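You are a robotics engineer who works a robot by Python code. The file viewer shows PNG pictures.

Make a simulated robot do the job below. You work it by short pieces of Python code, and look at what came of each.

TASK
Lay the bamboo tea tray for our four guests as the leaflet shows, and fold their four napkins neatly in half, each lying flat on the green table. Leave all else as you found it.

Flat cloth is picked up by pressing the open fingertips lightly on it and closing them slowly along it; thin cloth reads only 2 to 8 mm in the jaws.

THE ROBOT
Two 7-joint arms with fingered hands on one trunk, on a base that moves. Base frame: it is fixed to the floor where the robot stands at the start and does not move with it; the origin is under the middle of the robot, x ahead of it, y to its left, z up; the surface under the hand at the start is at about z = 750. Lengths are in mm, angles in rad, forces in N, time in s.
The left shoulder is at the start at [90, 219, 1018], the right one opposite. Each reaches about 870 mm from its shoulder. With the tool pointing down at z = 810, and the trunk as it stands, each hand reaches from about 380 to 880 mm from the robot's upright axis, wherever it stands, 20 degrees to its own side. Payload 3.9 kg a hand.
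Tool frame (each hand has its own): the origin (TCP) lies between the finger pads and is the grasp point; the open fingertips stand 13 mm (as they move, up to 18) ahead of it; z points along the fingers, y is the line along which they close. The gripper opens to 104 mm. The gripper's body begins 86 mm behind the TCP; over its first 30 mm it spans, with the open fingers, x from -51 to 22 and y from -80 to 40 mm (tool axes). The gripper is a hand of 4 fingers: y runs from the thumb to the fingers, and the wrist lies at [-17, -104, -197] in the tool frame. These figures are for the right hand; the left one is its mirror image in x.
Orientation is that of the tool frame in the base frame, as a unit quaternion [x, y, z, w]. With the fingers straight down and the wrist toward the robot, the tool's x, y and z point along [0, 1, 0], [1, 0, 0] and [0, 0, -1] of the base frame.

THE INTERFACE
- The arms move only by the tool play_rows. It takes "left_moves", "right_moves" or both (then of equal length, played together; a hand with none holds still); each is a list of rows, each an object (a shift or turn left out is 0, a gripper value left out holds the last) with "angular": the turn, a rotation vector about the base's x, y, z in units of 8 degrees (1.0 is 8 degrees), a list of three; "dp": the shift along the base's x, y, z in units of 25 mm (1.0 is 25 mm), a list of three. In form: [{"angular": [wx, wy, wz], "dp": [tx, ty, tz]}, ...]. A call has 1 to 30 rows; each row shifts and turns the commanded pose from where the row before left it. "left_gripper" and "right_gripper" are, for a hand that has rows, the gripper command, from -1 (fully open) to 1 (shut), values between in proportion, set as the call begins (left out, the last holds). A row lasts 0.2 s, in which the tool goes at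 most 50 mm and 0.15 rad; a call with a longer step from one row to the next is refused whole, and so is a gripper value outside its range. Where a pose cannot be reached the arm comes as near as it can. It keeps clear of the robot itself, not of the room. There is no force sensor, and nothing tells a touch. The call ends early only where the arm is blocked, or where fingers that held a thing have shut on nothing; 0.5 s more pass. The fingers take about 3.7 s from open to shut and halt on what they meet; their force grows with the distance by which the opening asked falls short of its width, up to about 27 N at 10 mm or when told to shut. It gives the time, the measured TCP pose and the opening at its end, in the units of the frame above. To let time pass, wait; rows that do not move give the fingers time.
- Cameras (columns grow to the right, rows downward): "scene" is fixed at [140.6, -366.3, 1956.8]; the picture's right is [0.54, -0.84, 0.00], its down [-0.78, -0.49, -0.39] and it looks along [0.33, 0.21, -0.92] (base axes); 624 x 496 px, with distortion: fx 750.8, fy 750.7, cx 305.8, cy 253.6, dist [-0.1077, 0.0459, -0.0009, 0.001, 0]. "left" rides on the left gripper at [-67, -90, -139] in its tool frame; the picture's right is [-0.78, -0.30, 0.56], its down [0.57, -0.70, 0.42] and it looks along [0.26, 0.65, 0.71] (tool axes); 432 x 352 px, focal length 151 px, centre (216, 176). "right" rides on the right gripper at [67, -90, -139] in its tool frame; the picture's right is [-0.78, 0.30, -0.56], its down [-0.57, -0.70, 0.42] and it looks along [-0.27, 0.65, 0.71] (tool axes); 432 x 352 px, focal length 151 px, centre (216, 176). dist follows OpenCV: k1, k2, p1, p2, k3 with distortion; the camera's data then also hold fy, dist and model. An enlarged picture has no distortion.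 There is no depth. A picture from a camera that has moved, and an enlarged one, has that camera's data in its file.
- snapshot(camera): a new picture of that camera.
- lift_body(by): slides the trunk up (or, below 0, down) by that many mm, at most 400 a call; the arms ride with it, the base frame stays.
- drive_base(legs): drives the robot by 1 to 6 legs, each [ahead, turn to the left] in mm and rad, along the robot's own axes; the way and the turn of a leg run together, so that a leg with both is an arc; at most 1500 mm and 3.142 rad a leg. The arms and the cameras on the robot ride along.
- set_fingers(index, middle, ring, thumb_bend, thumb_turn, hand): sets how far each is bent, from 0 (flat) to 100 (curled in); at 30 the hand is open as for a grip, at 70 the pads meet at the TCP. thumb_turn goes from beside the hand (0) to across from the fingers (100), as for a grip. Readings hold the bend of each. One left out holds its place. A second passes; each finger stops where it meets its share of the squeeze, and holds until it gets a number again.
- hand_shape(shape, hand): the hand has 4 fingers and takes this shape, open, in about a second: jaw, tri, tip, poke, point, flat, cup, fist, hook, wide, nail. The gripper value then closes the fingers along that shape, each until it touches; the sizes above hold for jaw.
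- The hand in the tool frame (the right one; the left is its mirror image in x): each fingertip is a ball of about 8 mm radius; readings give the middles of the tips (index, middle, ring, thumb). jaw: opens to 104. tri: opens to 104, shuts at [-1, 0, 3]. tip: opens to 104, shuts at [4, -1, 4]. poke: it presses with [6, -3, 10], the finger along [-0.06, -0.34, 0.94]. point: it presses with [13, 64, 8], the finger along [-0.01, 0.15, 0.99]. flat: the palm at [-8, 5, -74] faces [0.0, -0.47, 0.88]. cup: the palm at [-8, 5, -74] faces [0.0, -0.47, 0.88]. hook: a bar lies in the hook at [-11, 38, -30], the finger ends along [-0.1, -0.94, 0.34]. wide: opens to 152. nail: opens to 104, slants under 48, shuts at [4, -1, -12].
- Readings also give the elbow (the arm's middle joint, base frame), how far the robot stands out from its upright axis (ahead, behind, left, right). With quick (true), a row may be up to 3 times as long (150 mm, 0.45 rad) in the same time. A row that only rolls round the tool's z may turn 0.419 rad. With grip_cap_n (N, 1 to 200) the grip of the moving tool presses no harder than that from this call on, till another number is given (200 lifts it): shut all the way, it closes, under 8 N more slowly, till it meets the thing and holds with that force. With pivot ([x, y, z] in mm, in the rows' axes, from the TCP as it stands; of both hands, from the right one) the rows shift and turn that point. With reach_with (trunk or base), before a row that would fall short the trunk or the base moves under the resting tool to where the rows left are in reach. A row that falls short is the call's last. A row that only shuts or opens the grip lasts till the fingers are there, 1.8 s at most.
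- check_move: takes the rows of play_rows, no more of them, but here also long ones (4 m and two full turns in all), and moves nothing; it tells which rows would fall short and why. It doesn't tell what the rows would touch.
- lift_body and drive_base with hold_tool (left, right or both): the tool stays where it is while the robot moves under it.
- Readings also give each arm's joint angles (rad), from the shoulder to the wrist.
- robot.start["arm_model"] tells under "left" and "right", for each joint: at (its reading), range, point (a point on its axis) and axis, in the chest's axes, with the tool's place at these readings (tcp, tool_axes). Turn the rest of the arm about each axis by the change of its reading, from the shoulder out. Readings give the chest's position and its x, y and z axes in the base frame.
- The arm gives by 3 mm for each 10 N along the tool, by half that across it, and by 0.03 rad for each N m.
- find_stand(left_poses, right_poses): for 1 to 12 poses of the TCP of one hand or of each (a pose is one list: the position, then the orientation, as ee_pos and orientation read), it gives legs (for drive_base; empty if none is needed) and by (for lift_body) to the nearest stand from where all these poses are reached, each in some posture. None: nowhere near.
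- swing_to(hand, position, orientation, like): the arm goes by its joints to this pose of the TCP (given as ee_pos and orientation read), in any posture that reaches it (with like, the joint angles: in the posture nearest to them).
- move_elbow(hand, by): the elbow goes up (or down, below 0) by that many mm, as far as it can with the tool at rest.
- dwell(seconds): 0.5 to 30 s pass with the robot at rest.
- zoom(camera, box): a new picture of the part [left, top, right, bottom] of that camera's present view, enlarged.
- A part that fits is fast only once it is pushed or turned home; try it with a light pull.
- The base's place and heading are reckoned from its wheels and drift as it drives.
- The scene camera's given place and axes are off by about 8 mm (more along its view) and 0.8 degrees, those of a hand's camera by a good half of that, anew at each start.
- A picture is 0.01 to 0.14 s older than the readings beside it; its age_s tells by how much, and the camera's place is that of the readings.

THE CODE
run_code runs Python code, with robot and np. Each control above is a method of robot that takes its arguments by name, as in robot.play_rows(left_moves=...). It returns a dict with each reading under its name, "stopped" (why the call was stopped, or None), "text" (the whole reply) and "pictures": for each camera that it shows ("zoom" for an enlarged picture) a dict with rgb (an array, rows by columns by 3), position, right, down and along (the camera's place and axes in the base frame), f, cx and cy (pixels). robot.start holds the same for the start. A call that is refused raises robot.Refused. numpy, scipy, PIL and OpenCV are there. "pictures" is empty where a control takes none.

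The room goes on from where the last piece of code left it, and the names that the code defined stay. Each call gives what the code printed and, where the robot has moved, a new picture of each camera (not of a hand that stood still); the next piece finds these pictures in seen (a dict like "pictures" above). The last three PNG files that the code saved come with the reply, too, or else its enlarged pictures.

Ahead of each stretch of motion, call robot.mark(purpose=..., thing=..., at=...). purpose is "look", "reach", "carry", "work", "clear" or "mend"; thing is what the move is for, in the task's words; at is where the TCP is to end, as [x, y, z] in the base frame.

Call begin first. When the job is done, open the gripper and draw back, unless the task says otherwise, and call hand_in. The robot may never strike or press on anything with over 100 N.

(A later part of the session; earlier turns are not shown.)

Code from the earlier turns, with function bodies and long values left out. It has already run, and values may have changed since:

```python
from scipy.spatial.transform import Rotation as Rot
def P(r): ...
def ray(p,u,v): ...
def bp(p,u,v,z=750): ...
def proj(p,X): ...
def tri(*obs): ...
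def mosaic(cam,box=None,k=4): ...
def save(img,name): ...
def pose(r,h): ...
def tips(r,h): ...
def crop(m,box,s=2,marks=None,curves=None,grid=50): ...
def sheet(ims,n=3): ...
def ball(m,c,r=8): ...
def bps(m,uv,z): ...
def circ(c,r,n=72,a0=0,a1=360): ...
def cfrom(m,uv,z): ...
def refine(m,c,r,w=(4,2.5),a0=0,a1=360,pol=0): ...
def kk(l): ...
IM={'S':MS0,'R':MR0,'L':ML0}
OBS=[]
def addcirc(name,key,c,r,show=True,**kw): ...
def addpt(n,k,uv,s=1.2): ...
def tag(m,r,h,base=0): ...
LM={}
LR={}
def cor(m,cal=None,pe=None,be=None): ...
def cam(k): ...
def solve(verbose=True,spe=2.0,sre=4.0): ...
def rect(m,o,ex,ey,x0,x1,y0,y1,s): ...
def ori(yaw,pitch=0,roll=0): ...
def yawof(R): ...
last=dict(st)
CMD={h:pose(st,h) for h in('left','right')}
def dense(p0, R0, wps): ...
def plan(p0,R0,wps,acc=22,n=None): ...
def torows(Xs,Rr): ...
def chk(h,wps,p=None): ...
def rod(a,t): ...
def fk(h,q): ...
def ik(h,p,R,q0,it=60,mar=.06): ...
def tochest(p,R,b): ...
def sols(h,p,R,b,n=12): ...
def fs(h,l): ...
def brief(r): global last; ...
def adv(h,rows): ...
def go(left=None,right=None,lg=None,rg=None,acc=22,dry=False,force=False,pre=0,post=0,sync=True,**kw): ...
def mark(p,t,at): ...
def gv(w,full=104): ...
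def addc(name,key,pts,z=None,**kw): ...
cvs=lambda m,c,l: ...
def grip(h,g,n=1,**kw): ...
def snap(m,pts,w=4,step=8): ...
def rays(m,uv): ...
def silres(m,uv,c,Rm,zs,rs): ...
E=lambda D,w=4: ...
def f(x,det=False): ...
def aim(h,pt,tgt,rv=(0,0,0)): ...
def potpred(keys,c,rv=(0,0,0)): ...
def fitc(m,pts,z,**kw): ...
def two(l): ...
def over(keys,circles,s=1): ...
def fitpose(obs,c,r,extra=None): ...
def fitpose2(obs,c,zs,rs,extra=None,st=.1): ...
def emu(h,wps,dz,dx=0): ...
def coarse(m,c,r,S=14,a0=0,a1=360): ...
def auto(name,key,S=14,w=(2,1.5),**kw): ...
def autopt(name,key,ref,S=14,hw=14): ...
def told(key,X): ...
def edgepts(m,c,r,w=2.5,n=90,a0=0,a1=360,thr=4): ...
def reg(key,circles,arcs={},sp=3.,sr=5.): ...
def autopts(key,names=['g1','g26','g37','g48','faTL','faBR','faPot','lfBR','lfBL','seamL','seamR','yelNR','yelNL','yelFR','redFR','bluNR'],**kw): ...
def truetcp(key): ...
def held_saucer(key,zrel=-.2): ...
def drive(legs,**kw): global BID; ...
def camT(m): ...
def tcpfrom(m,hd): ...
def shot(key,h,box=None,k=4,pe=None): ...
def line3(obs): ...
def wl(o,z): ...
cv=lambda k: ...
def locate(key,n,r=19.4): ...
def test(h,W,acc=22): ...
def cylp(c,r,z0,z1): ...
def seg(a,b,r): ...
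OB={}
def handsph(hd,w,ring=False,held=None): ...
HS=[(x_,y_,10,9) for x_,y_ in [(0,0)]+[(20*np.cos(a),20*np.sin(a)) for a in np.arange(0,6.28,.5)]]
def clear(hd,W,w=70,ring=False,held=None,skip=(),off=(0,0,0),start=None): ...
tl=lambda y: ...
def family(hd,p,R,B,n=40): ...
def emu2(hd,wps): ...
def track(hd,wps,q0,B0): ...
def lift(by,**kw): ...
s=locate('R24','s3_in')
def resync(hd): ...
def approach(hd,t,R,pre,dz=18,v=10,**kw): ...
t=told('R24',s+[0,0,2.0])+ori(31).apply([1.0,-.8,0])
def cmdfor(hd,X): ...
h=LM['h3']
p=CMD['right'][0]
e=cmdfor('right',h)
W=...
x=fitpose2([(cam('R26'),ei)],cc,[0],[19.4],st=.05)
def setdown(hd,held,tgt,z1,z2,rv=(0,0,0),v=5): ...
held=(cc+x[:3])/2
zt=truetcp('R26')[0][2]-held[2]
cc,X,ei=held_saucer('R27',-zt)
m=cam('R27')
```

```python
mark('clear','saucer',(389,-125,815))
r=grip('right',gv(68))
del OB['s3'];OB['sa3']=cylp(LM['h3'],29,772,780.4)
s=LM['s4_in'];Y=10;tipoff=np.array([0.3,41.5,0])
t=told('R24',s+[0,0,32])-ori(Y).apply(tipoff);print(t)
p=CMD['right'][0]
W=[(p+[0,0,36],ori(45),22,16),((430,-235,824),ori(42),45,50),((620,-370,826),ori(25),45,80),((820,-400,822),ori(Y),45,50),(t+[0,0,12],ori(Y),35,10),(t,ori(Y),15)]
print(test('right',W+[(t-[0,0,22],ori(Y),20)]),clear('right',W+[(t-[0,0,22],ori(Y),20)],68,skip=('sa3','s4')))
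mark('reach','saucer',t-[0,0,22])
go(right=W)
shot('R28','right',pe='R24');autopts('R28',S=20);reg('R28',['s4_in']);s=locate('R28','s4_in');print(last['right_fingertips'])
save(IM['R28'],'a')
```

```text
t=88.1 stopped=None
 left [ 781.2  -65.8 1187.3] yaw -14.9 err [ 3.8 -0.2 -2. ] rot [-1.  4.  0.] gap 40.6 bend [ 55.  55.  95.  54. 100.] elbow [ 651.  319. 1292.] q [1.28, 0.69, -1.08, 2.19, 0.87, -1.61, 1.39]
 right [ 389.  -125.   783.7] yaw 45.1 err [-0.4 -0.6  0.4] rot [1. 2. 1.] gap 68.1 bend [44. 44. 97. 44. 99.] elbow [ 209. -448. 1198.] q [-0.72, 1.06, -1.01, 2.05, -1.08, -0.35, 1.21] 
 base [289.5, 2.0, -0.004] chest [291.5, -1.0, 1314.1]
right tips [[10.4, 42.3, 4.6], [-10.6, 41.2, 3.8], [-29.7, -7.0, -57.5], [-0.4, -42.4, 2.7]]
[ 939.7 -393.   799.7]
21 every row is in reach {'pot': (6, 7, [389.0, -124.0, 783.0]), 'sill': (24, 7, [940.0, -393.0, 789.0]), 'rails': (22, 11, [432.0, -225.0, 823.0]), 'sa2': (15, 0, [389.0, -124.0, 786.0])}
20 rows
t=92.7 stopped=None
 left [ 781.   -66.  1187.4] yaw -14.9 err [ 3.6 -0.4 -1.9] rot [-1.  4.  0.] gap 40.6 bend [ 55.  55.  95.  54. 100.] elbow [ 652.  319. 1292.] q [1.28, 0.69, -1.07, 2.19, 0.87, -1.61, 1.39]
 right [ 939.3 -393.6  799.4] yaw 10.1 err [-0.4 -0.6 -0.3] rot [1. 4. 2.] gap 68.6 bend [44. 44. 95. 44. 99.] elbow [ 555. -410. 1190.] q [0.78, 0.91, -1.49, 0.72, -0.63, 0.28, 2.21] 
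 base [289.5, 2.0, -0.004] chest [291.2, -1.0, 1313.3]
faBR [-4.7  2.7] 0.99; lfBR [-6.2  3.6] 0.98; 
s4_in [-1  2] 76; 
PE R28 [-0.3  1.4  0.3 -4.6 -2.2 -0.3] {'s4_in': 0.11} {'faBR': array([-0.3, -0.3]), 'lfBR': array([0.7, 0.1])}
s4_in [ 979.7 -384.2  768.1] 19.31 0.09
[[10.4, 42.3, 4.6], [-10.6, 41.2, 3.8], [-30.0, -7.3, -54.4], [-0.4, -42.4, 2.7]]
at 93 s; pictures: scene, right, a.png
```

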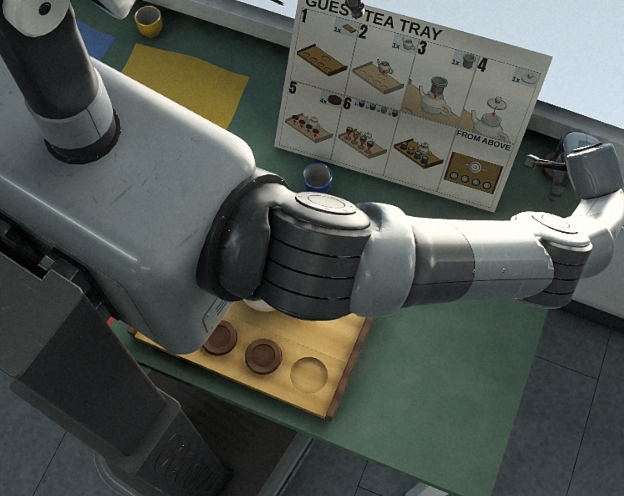

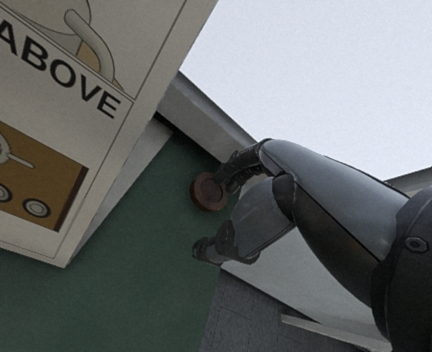

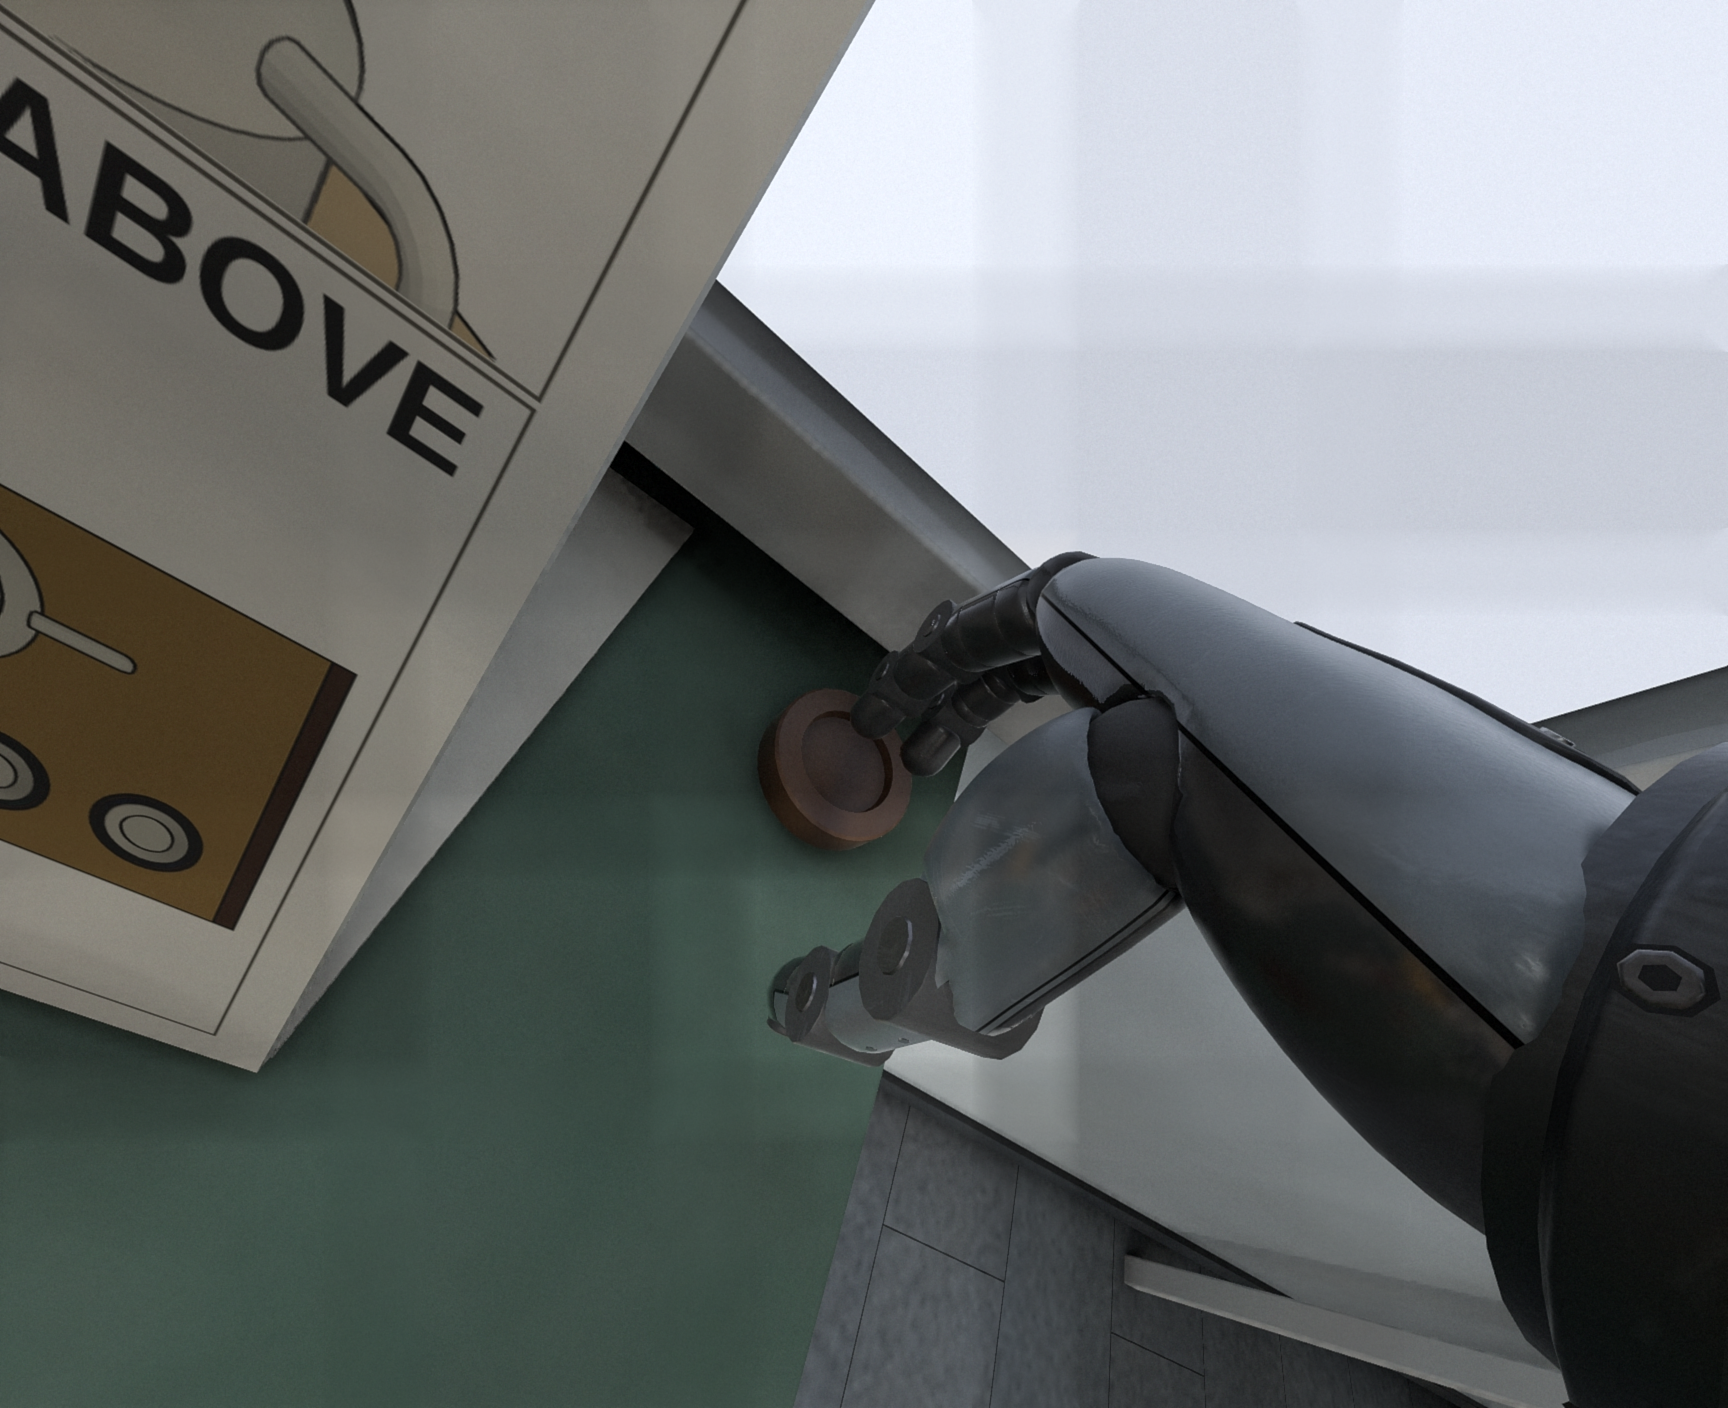

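```python
t=told('R28',s+[0,0,9.9])-ori(Y).apply([0,41.7,0]);d=ori(Y).apply([0,1,0]);t=cmdfor('right',t)
mark('work','saucer',t-d*52)
go(right=[(t,ori(Y),8,1),(t-d*52,ori(Y),12)])
shot('R29','right',[150,130,290,270],pe='R28')
LM['s4_in']=s-d*45;LM['s4_in']=locate('R29','s4_in');save(IM['R29'],'b')
assert np.linalg.norm(LM['s4_in']-s)>35
s=LM['s4_in'];OB['s4']=cylp(s,29,756,768)
t2=cmdfor('right',told('R28',s+[0,0,2.5])+ori(Y).apply([1.0,-.3,0]));p=CMD['right'][0]
W=[(p+[0,0,14]+d*2,ori(Y),14,8),(t2+[0,0,20],ori(Y),22)]
print(test('right',W+[(t2,ori(Y),10)]),clear('right',W+[(t2,ori(Y),10)],68,skip=('s4',)))
mark('reach','saucer',t2)
go(right=W)
shot('R30','right',[130,130,290,270],pe='R28');s=locate('R30','s4_in');save(IM['R30'],'a')
```

```text
8 rows
t=94.6 stopped=None
 left [ 780.9  -65.9 1187.4] yaw -14.9 err [ 3.5 -0.3 -1.9] rot [-1.  4.  0.] gap 40.6 bend [ 55.  55.  95.  54. 100.] elbow [ 652.  319. 1291.] q [1.28, 0.69, -1.07, 2.19, 0.87, -1.61, 1.39]
 right [ 886.9 -401.1  778.6] yaw 10.1 err [-1.2  0.2  0.7] rot [-0.  0.  2.] gap 68.9 bend [44. 44. 95. 44. 99.] elbow [ 519. -440. 1191.] q [0.65, 1.03, -1.43, 0.93, -0.64, 0.17, 2.16] 
 base [289.5, 2.0, -0.004] chest [291.1, -0.9, 1313.3]
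s4_in [ 937.  -392.7  768.1] 19.55 0.11
6 every row is in reach {'sill': (25, 7, [938.0, -393.0, 774.0])}
4 rows
t=95.8 stopped=None
 left [ 781.5  -65.5 1187.2] yaw -14.9 err [ 4.1  0.1 -2.1] rot [-1.  4.  0.] gap 40.6 bend [ 55.  55.  95.  54. 100.] elbow [ 652.  319. 1292.] q [1.28, 0.69, -1.07, 2.19, 0.87, -1.61, 1.39]
 right [ 938.3 -393.4  789.9] yaw 10.2 err [0.2 0.  0.3] rot [1. 4. 4.] gap 68.8 bend [44. 44. 95. 44. 99.] elbow [ 555. -405. 1182.] q [0.76, 0.88, -1.48, 0.68, -0.59, 0.28, 2.16] 
 base [289.5, 2.0, -0.004] chest [291.8, -0.7, 1313.2]
s4_in [ 936.5 -392.5  768.1] 19.33 0.07
at 96 s; pictures: scene, right, b.png, a.png
```

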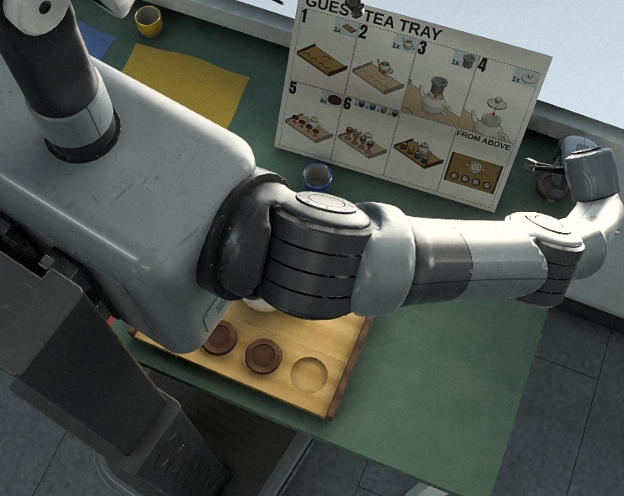

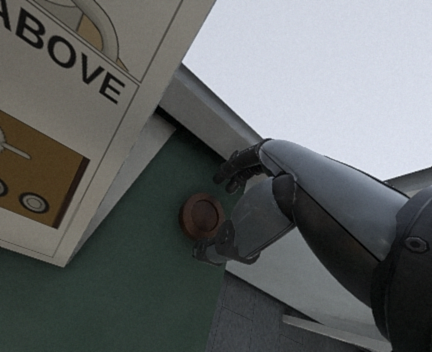

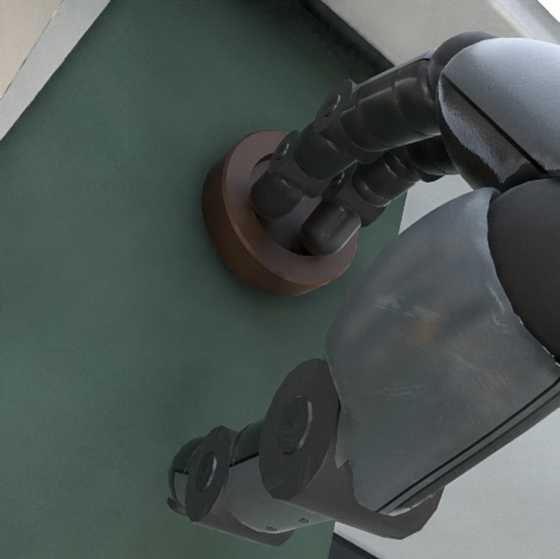

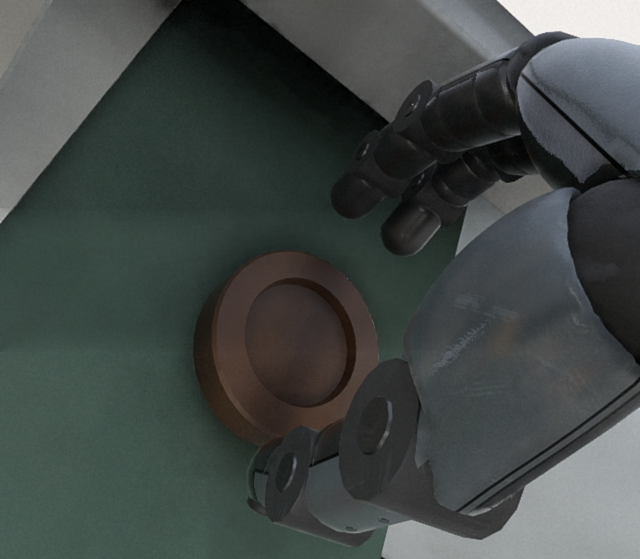

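```python
t2=cmdfor('right',told('R30',s+[0,0,2.4])+ori(Y).apply([1.0,0,0]))
go(right=[(t2,ori(Y),10)])
r=grip('right',gv(40),grip_cap_n=12)
shot('R31','right',[150,150,280,270],pe='R28');zt=truetcp('R31')[0][2]-768.1;print('zt',zt);cc,X,ei=held_saucer('R31',-zt)
assert 46<r['right_finger_gap']<52 and zt<3.8
del OB['s4']
h=LM['h4'];p=CMD['right'][0];e=cmdfor('right',h+[-1.5,1,0]);Y=35
W=[(p+[-12,-4,54],ori(10),22,30),((800,-400,828),ori(15),45,50),((620,-365,828),ori(25),45,80),((e[0]+10,e[1]-15,822),ori(Y),45,20),((e[0],e[1],810),ori(Y),20,5),((e[0],e[1],798),ori(Y),12)]
print(test('right',W),clear('right',W,50,held=HS))
mark('carry','saucer',(h[0],h[1],784))
go(right=W);print(last['right_fingertips'])
LM['sa3']=LM['h3']+[0,0,9.6];LR['sa3']=19.4
shot('R32','right',pe='R26');autopts('R32',S=14);reg('R32',['sa1','sa2']);LM['sa3']=locate('R32','sa3')
save(IM['R32'],'a')
```

```text
3 rows
t=96.9 stopped=None
 left [ 781.4  -65.7 1187.2] yaw -14.9 err [ 4.  -0.1 -2.1] rot [-1.  4.  0.] gap 40.6 bend [ 55.  55.  95.  54. 100.] elbow [ 652.  319. 1292.] q [1.28, 0.69, -1.07, 2.19, 0.87, -1.61, 1.39]
 right [ 936.1 -393.6  769.7] yaw 10.1 err [-0.4 -0.7 -0.2] rot [1. 2. 2.] gap 68.8 bend [44. 44. 95. 44. 99.] elbow [ 555. -388. 1162.] q [0.72, 0.8, -1.42, 0.57, -0.55, 0.3, 2.05] 
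 base [289.5, 2.0, -0.004] chest [291.7, -0.9, 1313.2]
t=98.2 stopped=None
 left [ 781.3  -65.7 1187.3] yaw -14.9 err [ 3.9 -0.1 -2. ] rot [-1.  4.  0.] gap 40.6 bend [ 55.  55.  95.  54. 100.] elbow [ 652.  319. 1292.] q [1.28, 0.69, -1.07, 2.19, 0.87, -1.61, 1.39]
 right [ 936.  -393.3  769.4] yaw 10.1 err [-0.5 -0.4 -0.5] rot [-0.  3.  2.] gap 49.4 bend [ 50.  50.  99.  52. 100.] elbow [ 555. -388. 1161.] q [0.72, 0.79, -1.42, 0.57, -0.55, 0.3, 2.05] 
 base [289.5, 2.0, -0.004] chest [291.5, -0.8, 1313.2]
right tips [[10.2, 33.7, 3.9], [-11.8, 32.8, 4.7], [-30.2, -7.7, -61.2], [0.4, -33.8, 3.2]]
zt 1.5825646504723636
held [ 937.  -392.9  768.1] 19.42 0.06765017205905366 by radius [ 936.9 -392.8  768.3] tool [-1.2  1.2  1.6]
19 every row is in reach {'rails': (16, 29, [426.0, -228.0, 822.0]), 'sa3': (22, 23, [403.0, -203.0, 801.0])}
19 rows
t=102.6 stopped=None
 left [ 780.8  -65.5 1187.4] yaw -14.9 err [ 3.4  0.1 -1.9] rot [-1.  4.  0.] gap 40.6 bend [ 55.  55.  95.  54. 100.] elbow [ 651.  319. 1292.] q [1.28, 0.69, -1.08, 2.19, 0.87, -1.61, 1.39]
 right [ 402.2 -202.5  798.1] yaw 35.1 err [-0.4  0.7  0.1] rot [1. 2. 1.] gap 49.1 bend [ 50.  51. 100.  52. 100.] elbow [ 178. -449. 1250.] q [-1.0, 1.1, -0.58, 2.06, -1.46, -0.15, 1.74] 
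 base [289.5, 2.0, -0.004] chest [291.3, -0.5, 1313.3]
[[10.2, 33.7, 3.9], [-11.8, 32.8, 4.7], [-29.7, -5.1, -63.5], [0.4, -33.8, 3.2]]
g1 [-1. -4.] 0.97; g26 [-0.6 -3. ] 0.88; g37 [-1.3 -2.4] 0.88; g48 [-1.7 -2.4] 0.88; faTL [-1.6 -2.5] 0.96; seamL [-2.5 -0.7] 0.98; yelNR [-2.3 -3. ] 0.83; 
sa1 [-4 -2] 64; sa2 [-1 -1] 69; 
PE R32 [ 0.4 -0.5  1.6 -1.2 -2.5 -1.8] {'sa1': 0.11, 'sa2': 0.1} {'g1': array([-0.2,  0. ]), 'g26': array([-0.6,  0.2]), 'g37': array([-0. , -0.2]), 'g48': array([ 0.2, -0.2]), 'faTL': array([ 0.2, -0.1]), 'seamL': array([-0.8, -1.5]), 'yelNR': array([0.2, 0.4])}
sa3 [ 390.3 -126.7  780.4] 19.33 0.07
at 103 s; pictures: scene, right, a.png
```

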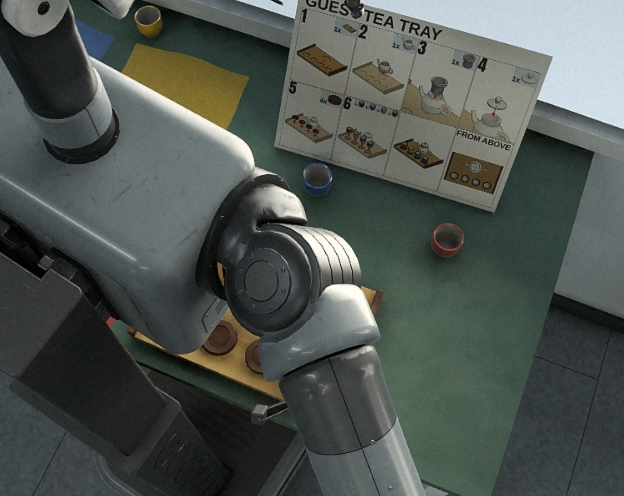

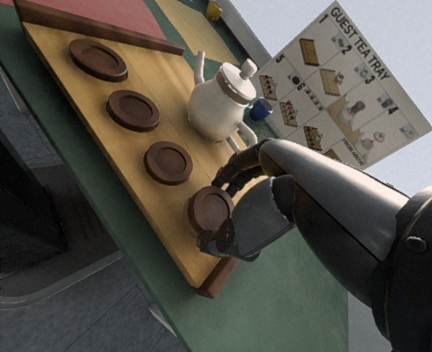

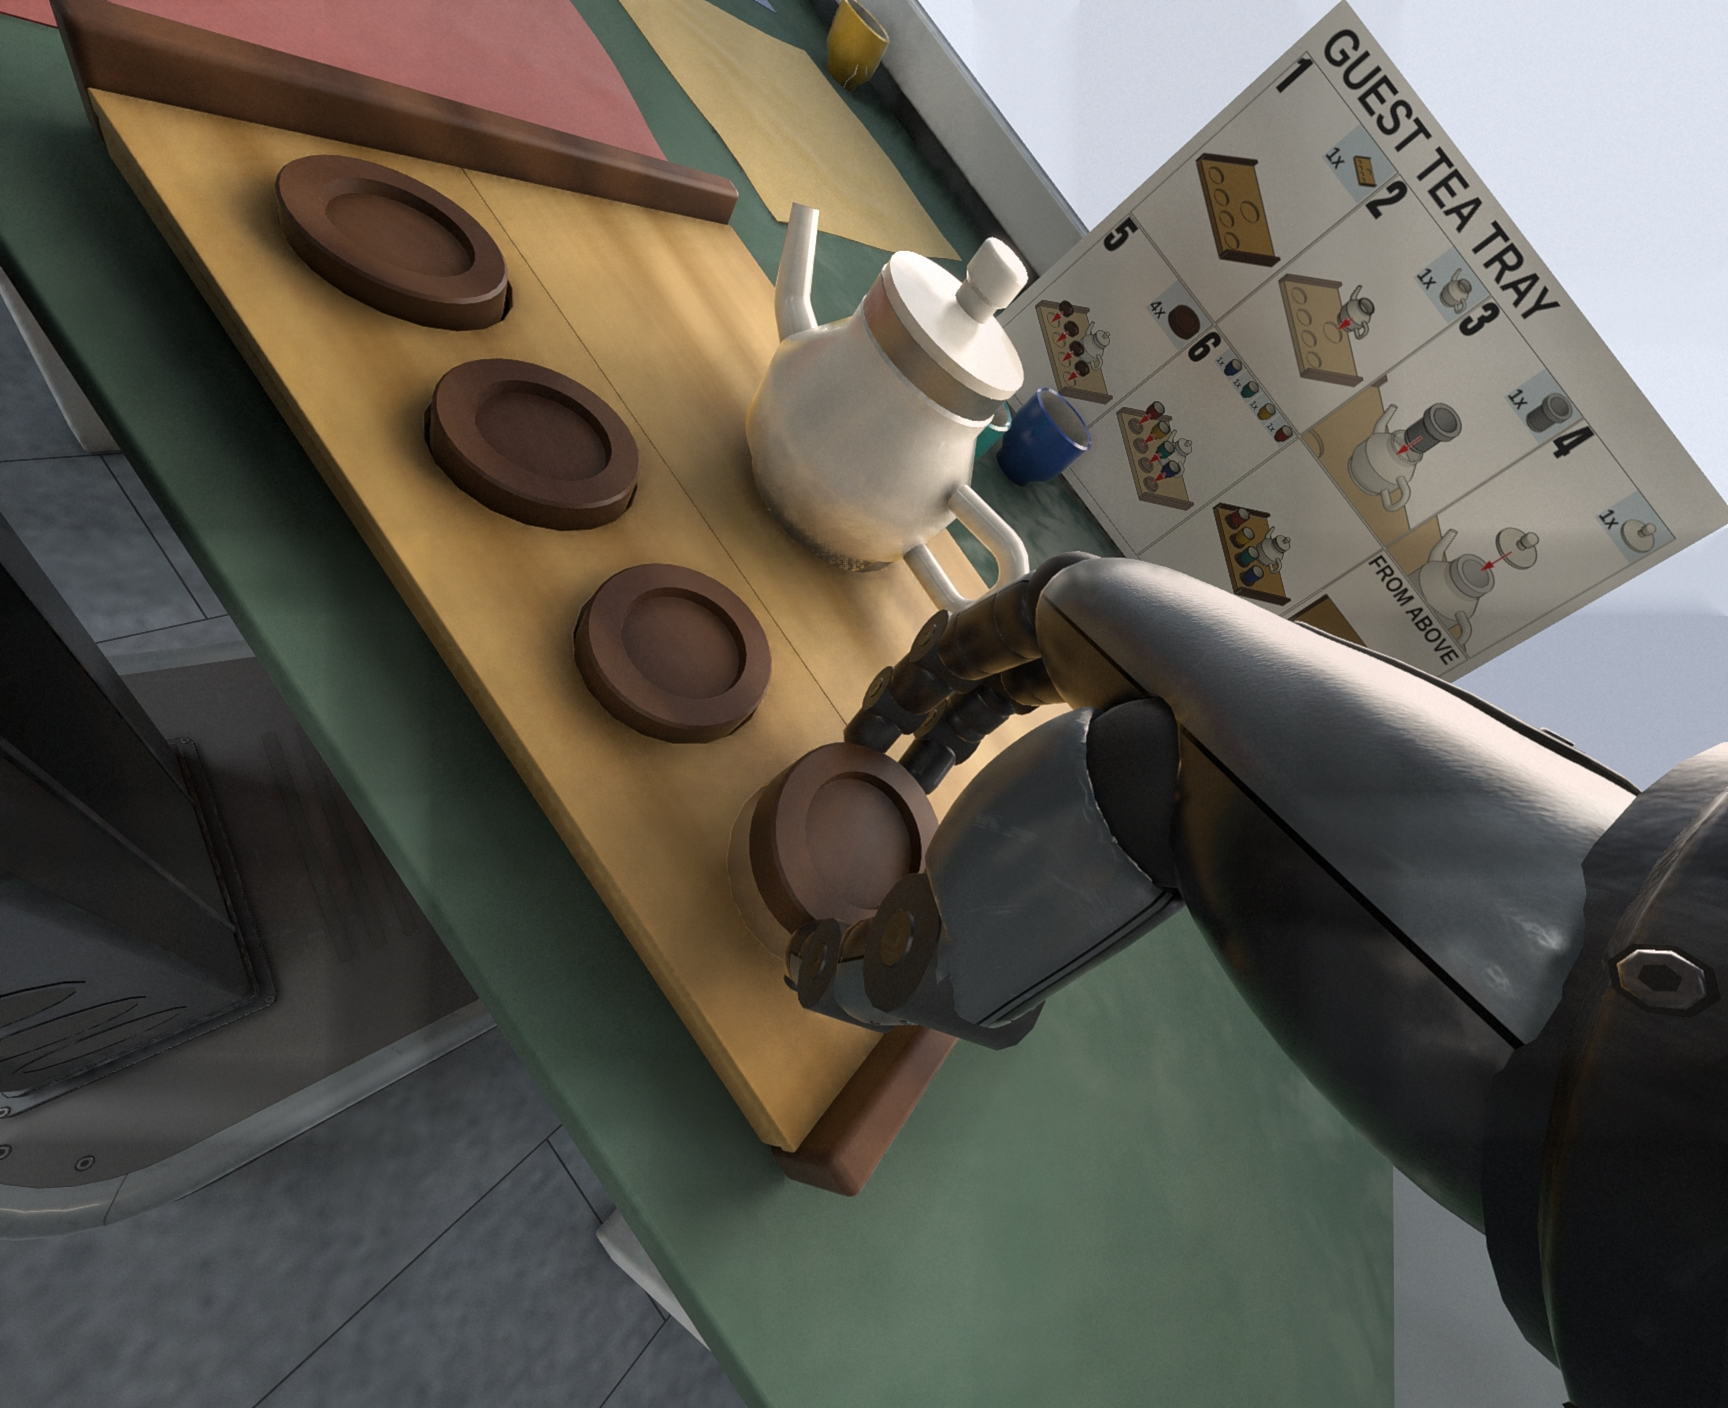

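```python
reg('R32',['sa1','sa2','sa3'],{'h4':snap(IM['R32'],[(757,793),(738,815),(728,852),(732,890),(750,928),(772,951)],3,5)})
cc,X,ei=held_saucer('R32',-1.6)
x=fitpose2([(cam('R32'),ei)],cc,[0],[19.4],st=.05)
assert np.linalg.norm(X-cc)<2.5 and np.linalg.norm(x[3:])<.04
held=(cc+x[:3])/2;zt=truetcp('R32')[0][2]-held[2];print(held,h,zt)
setdown('right',held,h,787.5,784.7-zt)
shot('R33','right',[150,150,280,270],pe='R32')
cc,X,ei=held_saucer('R33',-zt)
m=cam('R33');save(crop(m,[100,110,400,400],3,curves=[proj(m,circ(c_,r,60)) for c_,r in((cc,19.4),(h,30.25))]),'a')
```

```text
sa1 [0 0] 64; sa2 [1 0] 68; sa3 [1 0] 81; 
PE R32 [ 0.4 -0.3  1.3 -0.5 -3.  -2.4] {'h4': 0.14, 'sa1': 0.1, 'sa2': 0.11, 'sa3': 0.14} {'g1': array([-0.6,  0. ]), 'g26': array([-0.8,  0.1]), 'g37': array([-0.1, -0.3]), 'g48': array([ 0.3, -0.5]), 'faTL': array([ 0.3, -0.3]), 'seamL': array([-1.1, -1.6]), 'yelNR': array([0. , 0.5])}
held [ 403.7 -203.3  797.7] 19.46 0.09631999180644968 by radius [ 403.3 -203.3  798.1] tool [-1.1  0.7  1.6]
pose [ 404.  -203.3  797.2] [ 0.9 -0.8] res 0.06036150657269326
[ 403.8 -203.3  797.4] [ 403.6 -204.6  770.6] 1.8313818300398452
2 rows
t=103.3 stopped=None
 left [ 781.3  -65.8 1187. ] yaw -14.9 err [ 3.9 -0.2 -2.3] rot [-1.  4.  0.] gap 40.6 bend [ 55.  55.  95.  54. 100.] elbow [ 652.  319. 1291.] q [1.28, 0.69, -1.07, 2.19, 0.87, -1.61, 1.39]
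 right [ 402.  -204.5  787.7] yaw 35.1 err [-0.  -0.7 -0.5] rot [-1.  3.  1.] gap 49.1 bend [ 50.  51. 100.  52. 100.] elbow [ 190. -456. 1244.] q [-0.94, 1.13, -0.64, 2.02, -1.52, -0.18, 1.84] 
 base [289.5, 2.0, -0.004] chest [291.8, -0.9, 1312.8]
off at the rim [-0.  -0.7 -0.5]
2 rows
t=104.1 stopped=None
 left [ 781.3  -65.9 1187. ] yaw -14.9 err [ 3.9 -0.3 -2.3] rot [-1.  4.  0.] gap 40.6 bend [ 55.  55.  95.  54. 100.] elbow [ 652.  319. 1291.] q [1.28, 0.69, -1.07, 2.19, 0.87, -1.61, 1.39]
 right [ 402.6 -204.1  784.3] yaw 35.1 err [ 0.6 -0.8  0.3] rot [-1.  3.  1.] gap 49.1 bend [ 50.  51. 100.  52. 100.] elbow [ 202. -462. 1241.] q [-0.88, 1.16, -0.7, 2.01, -1.5, -0.22, 1.86] 
 base [289.5, 2.0, -0.004] chest [291.7, -1.0, 1313.2]
off seated [ 0.6 -0.3  0.8] [[10.2, 33.7, 3.9], [-11.8, 32.8, 4.7], [-29.7, -5.1, -63.5], [0.4, -33.8, 3.2]]
held [ 404.3 -204.9  783.5] 19.46 0.115961539912103 by radius [ 403.9 -204.9  783.8] tool [-1.2  0.9  1.8]
at 104 s; pictures: scene, right, a.png
```

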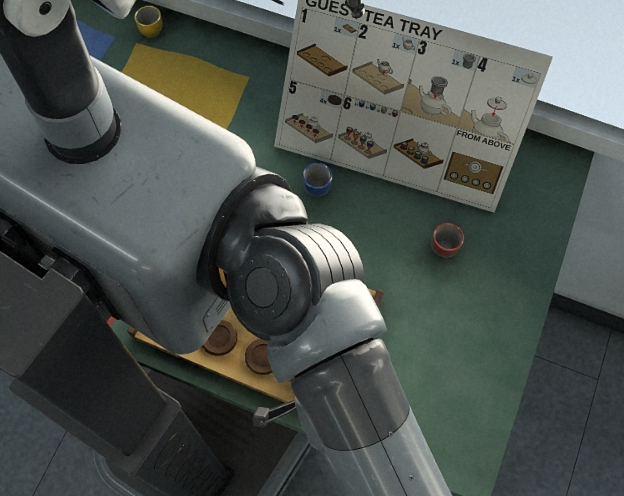

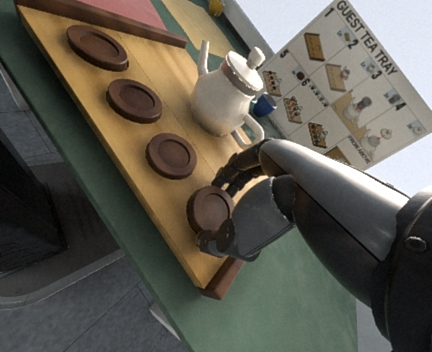

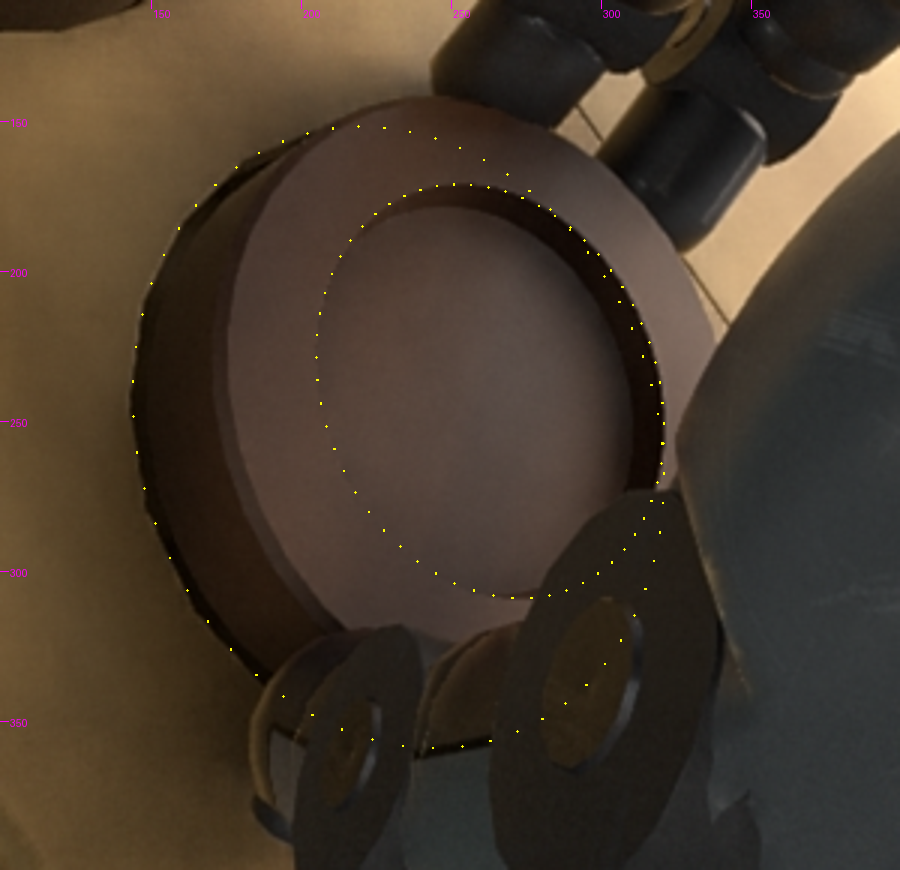

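```python
mark('clear','saucer',(402,-204,825))
r=grip('right',gv(66))
shot('R34','right',[150,150,280,270],pe='R32')
LM['sa4']=LM['h4']+[0,0,9.6];LR['sa4']=19.4;LM['sa4']=locate('R34','sa4');m=cam('R34');fitpose2([(m,edgepts(m,LM['sa4'],19.4,1.5))],LM['sa4'],[0],[19.4],st=.1)
OB['sa4']=cylp(LM['h4'],29,772,780.4)
resync('left');resync('right')
c=LM['red'];y=LM['yellow'];p=CMD['right'][0]
YL=ori(62)
WR=[(p+[0,0,44],ori(35),22,20),((560,-275,850),ori(25),45,60),((c[0],c[1]-1,850),ori(20),45,14),((c[0],c[1]-1,828),ori(20),15)]
WL=[((770,240,1100),ori(15),48,150),((y[0]-12,y[1]-5,900),YL,48,40),((y[0]-1,y[1]-2,848),YL,25)]
print(test('right',WR),clear('right',WR+[((c[0],c[1],796),ori(20))],62,skip=('red','sa4')))
for yy,ro in((50,0),(62,0),(62,8),(62,-8),(70,0),(70,8),(70,-8)):
    R=ori(yy,0,ro);W=[WL[0],(WL[1][0],R,48,40),(WL[2][0],R,25),((y[0],y[1],797),R,20)]
    print(yy,ro,R.apply([0,0,1]).round(2).tolist(),test('left',W),clear('left',W,58,skip=('yellow',)))
m=cam('R9');b=LM['blue'];m2=cam('L9');c=LM['red']
cv=lambda m,c:[proj(m,circ([c[0],c[1],z],r,50)) for z,r in((754,17.5),(759,17.5),(778,25.5))]
save(sheet([crop(m,[70,0,350,200],3,curves=cv(m,b)),crop(m2,[1290,0,1500,150],4,curves=cv(m2,c))]),'a')
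```

```text
t=105.5 stopped=None
 left [ 781.1  -65.7 1187.3] yaw -14.9 err [ 3.7 -0.1 -2. ] rot [-1.  4.  0.] gap 40.6 bend [ 55.  55.  95.  54. 100.] elbow [ 652.  319. 1291.] q [1.28, 0.69, -1.07, 2.19, 0.87, -1.62, 1.39]
 right [ 402.3 -203.7  784.5] yaw 35.1 err [ 0.3 -0.4  0.5] rot [2. 4. 1.] gap 67.0 bend [45. 45. 95. 44. 99.] elbow [ 202. -462. 1241.] q [-0.88, 1.16, -0.69, 2.01, -1.5, -0.22, 1.86] 
 base [289.5, 2.0, -0.004] chest [291.5, -0.8, 1313.2]
right tips [[9.4, 40.0, 3.7], [-10.6, 39.4, 5.1], [-29.5, -7.2, -55.2], [1.1, -42.5, 2.8]]
sa4 [ 404.2 -205.7  780.2] 19.28 0.07
pose [ 404.9 -205.7  779.2] [ 0.  -0.1] res 0.051317864337460134
13 every row is in reach {'rails': (20, 12, [402.0, -204.0, 784.0]), 'sa3': (22, 0, [402.0, -204.0, 784.0])}
50 0 [0.0, 0.0, -1.0] 19 every row is in reach {'sill': (-3, 1, [838.0, 446.0, 800.0])}
62 0 [0.0, 0.0, -1.0] 19 every row is in reach {'sill': (2, 1, [838.0, 446.0, 800.0])}
62 8 [-0.12, 0.07, -0.99] 19 every row is in reach {'sill': (-2, 2, [838.0, 446.0, 797.0])}
62 -8 [0.12, -0.07, -0.99] 19 every row is in reach {'sill': (3, 1, [838.0, 446.0, 797.0])}
70 0 [0.0, 0.0, -1.0] 20 every row is in reach {'sill': (6, 1, [838.0, 446.0, 801.0])}
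70 8 [-0.13, 0.05, -0.99] 20 every row is in reach {'sill': (2, 2, [838.0, 446.0, 798.0])}
70 -8 [0.13, -0.05, -0.99] 20 every row is in reach {'sill': (7, 1, [838.0, 446.0, 798.0])}
at 106 s; pictures: scene, right, a.png
```

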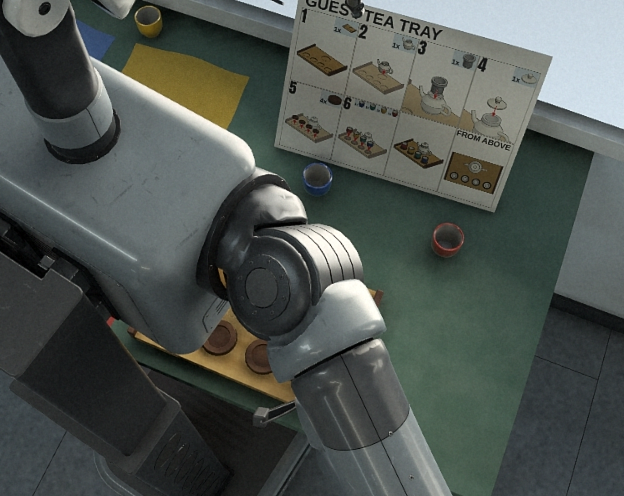

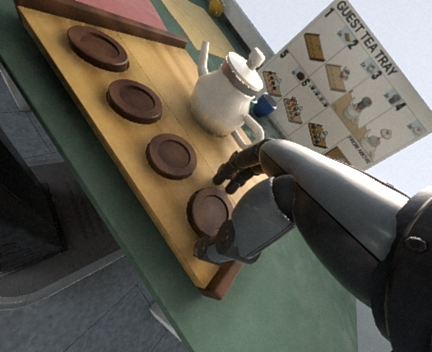

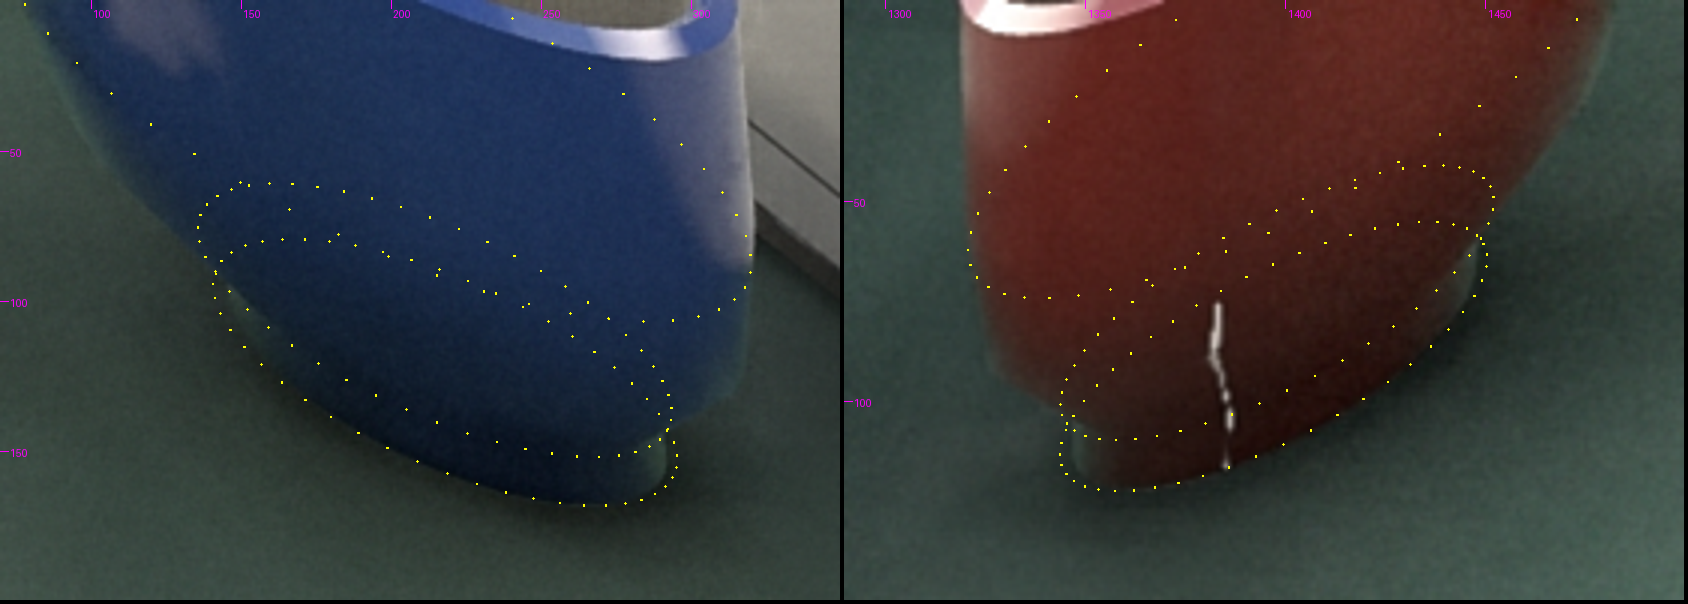

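```python
YL=ori(78)
WL=[((760,240,1090),ori(25),48,150),((y[0]-14,y[1]-5,900),YL,48,40),((y[0]-2,y[1]-2,848),YL,25)]
W=WL+[((y[0],y[1],797),YL,20)];print(test('left',W),clear('left',W,58,skip=('yellow',)))
mark('reach','red and yellow cups',(c[0],c[1],796))
go(left=WL,right=WR,lg=gv(60),rg=gv(62))
shot('R35','right',pe='R24');autopts('R35',S=20);reg('R35',['red'])
shot('L35','left',pe='L18');autopts('L35',names=['yelFL','bluFR','bluNR','yelNL'],S=20);reg('L35',['yellow'])
save(IM['R35'],'a');save(IM['L35'],'b')
```

```text
20 every row is in reach {'sill': (11, 1, [838.0, 446.0, 799.0])}
17 rows
t=109.4 stopped=None
 left [835.9 444.2 847.3] yaw 77.8 err [-0.4  0.5 -0.7] rot [ 4.  2. -3.] gap 58.0 bend [ 47.  47.  95.  49. 100.] elbow [ 488.  445. 1171.] q [0.44, 1.01, -0.95, 1.51, 0.45, -1.41, 2.1]
 right [ 725.5 -282.9  828.2] yaw 20.0 err [-0.3 -0.3  0.2] rot [-2. -3. -1.] gap 62.7 bend [46. 46. 95. 46. 99.] elbow [ 406. -499. 1230.] q [0.17, 1.35, -1.12, 1.95, -0.01, -0.39, 1.24] 
 base [289.5, 2.0, -0.004] chest [291.5, -0.7, 1313.6]
g37 [-3.3 -0.1] 0.87; g48 [-3.4  1.5] 0.95; faTL [-4.   1.1] 0.98; faBR [-4.1  2. ] 0.91; lfBL [-6.7 -4.6] 0.97; 
red [-6  2] 82; 
PE R35 [ 0.9  0.5  0.4 -2.6 -3.5  1.8] {'red': 0.08} {'g37': array([0.1, 0.1]), 'g48': array([ 0.2, -0.4]), 'faTL': array([ 0.5, -0.1]), 'faBR': array([ 0.4, -0.1]), 'lfBL': array([-0.2,  0.2])}
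bluFR [0.7 3.1] 0.93; bluNR [ 2.3 -0.2] 0.89; 
yellow [-2  5] 76; 
PE L35 [ 2.3  4.1 -2.8 -1.6  8.7  5.8] {'yellow': 0.1} {'bluFR': array([-1.6, -0.8]), 'bluNR': array([-0.1,  0.3])}
at 109 s; pictures: scene, right, left, a.png, b.png
```

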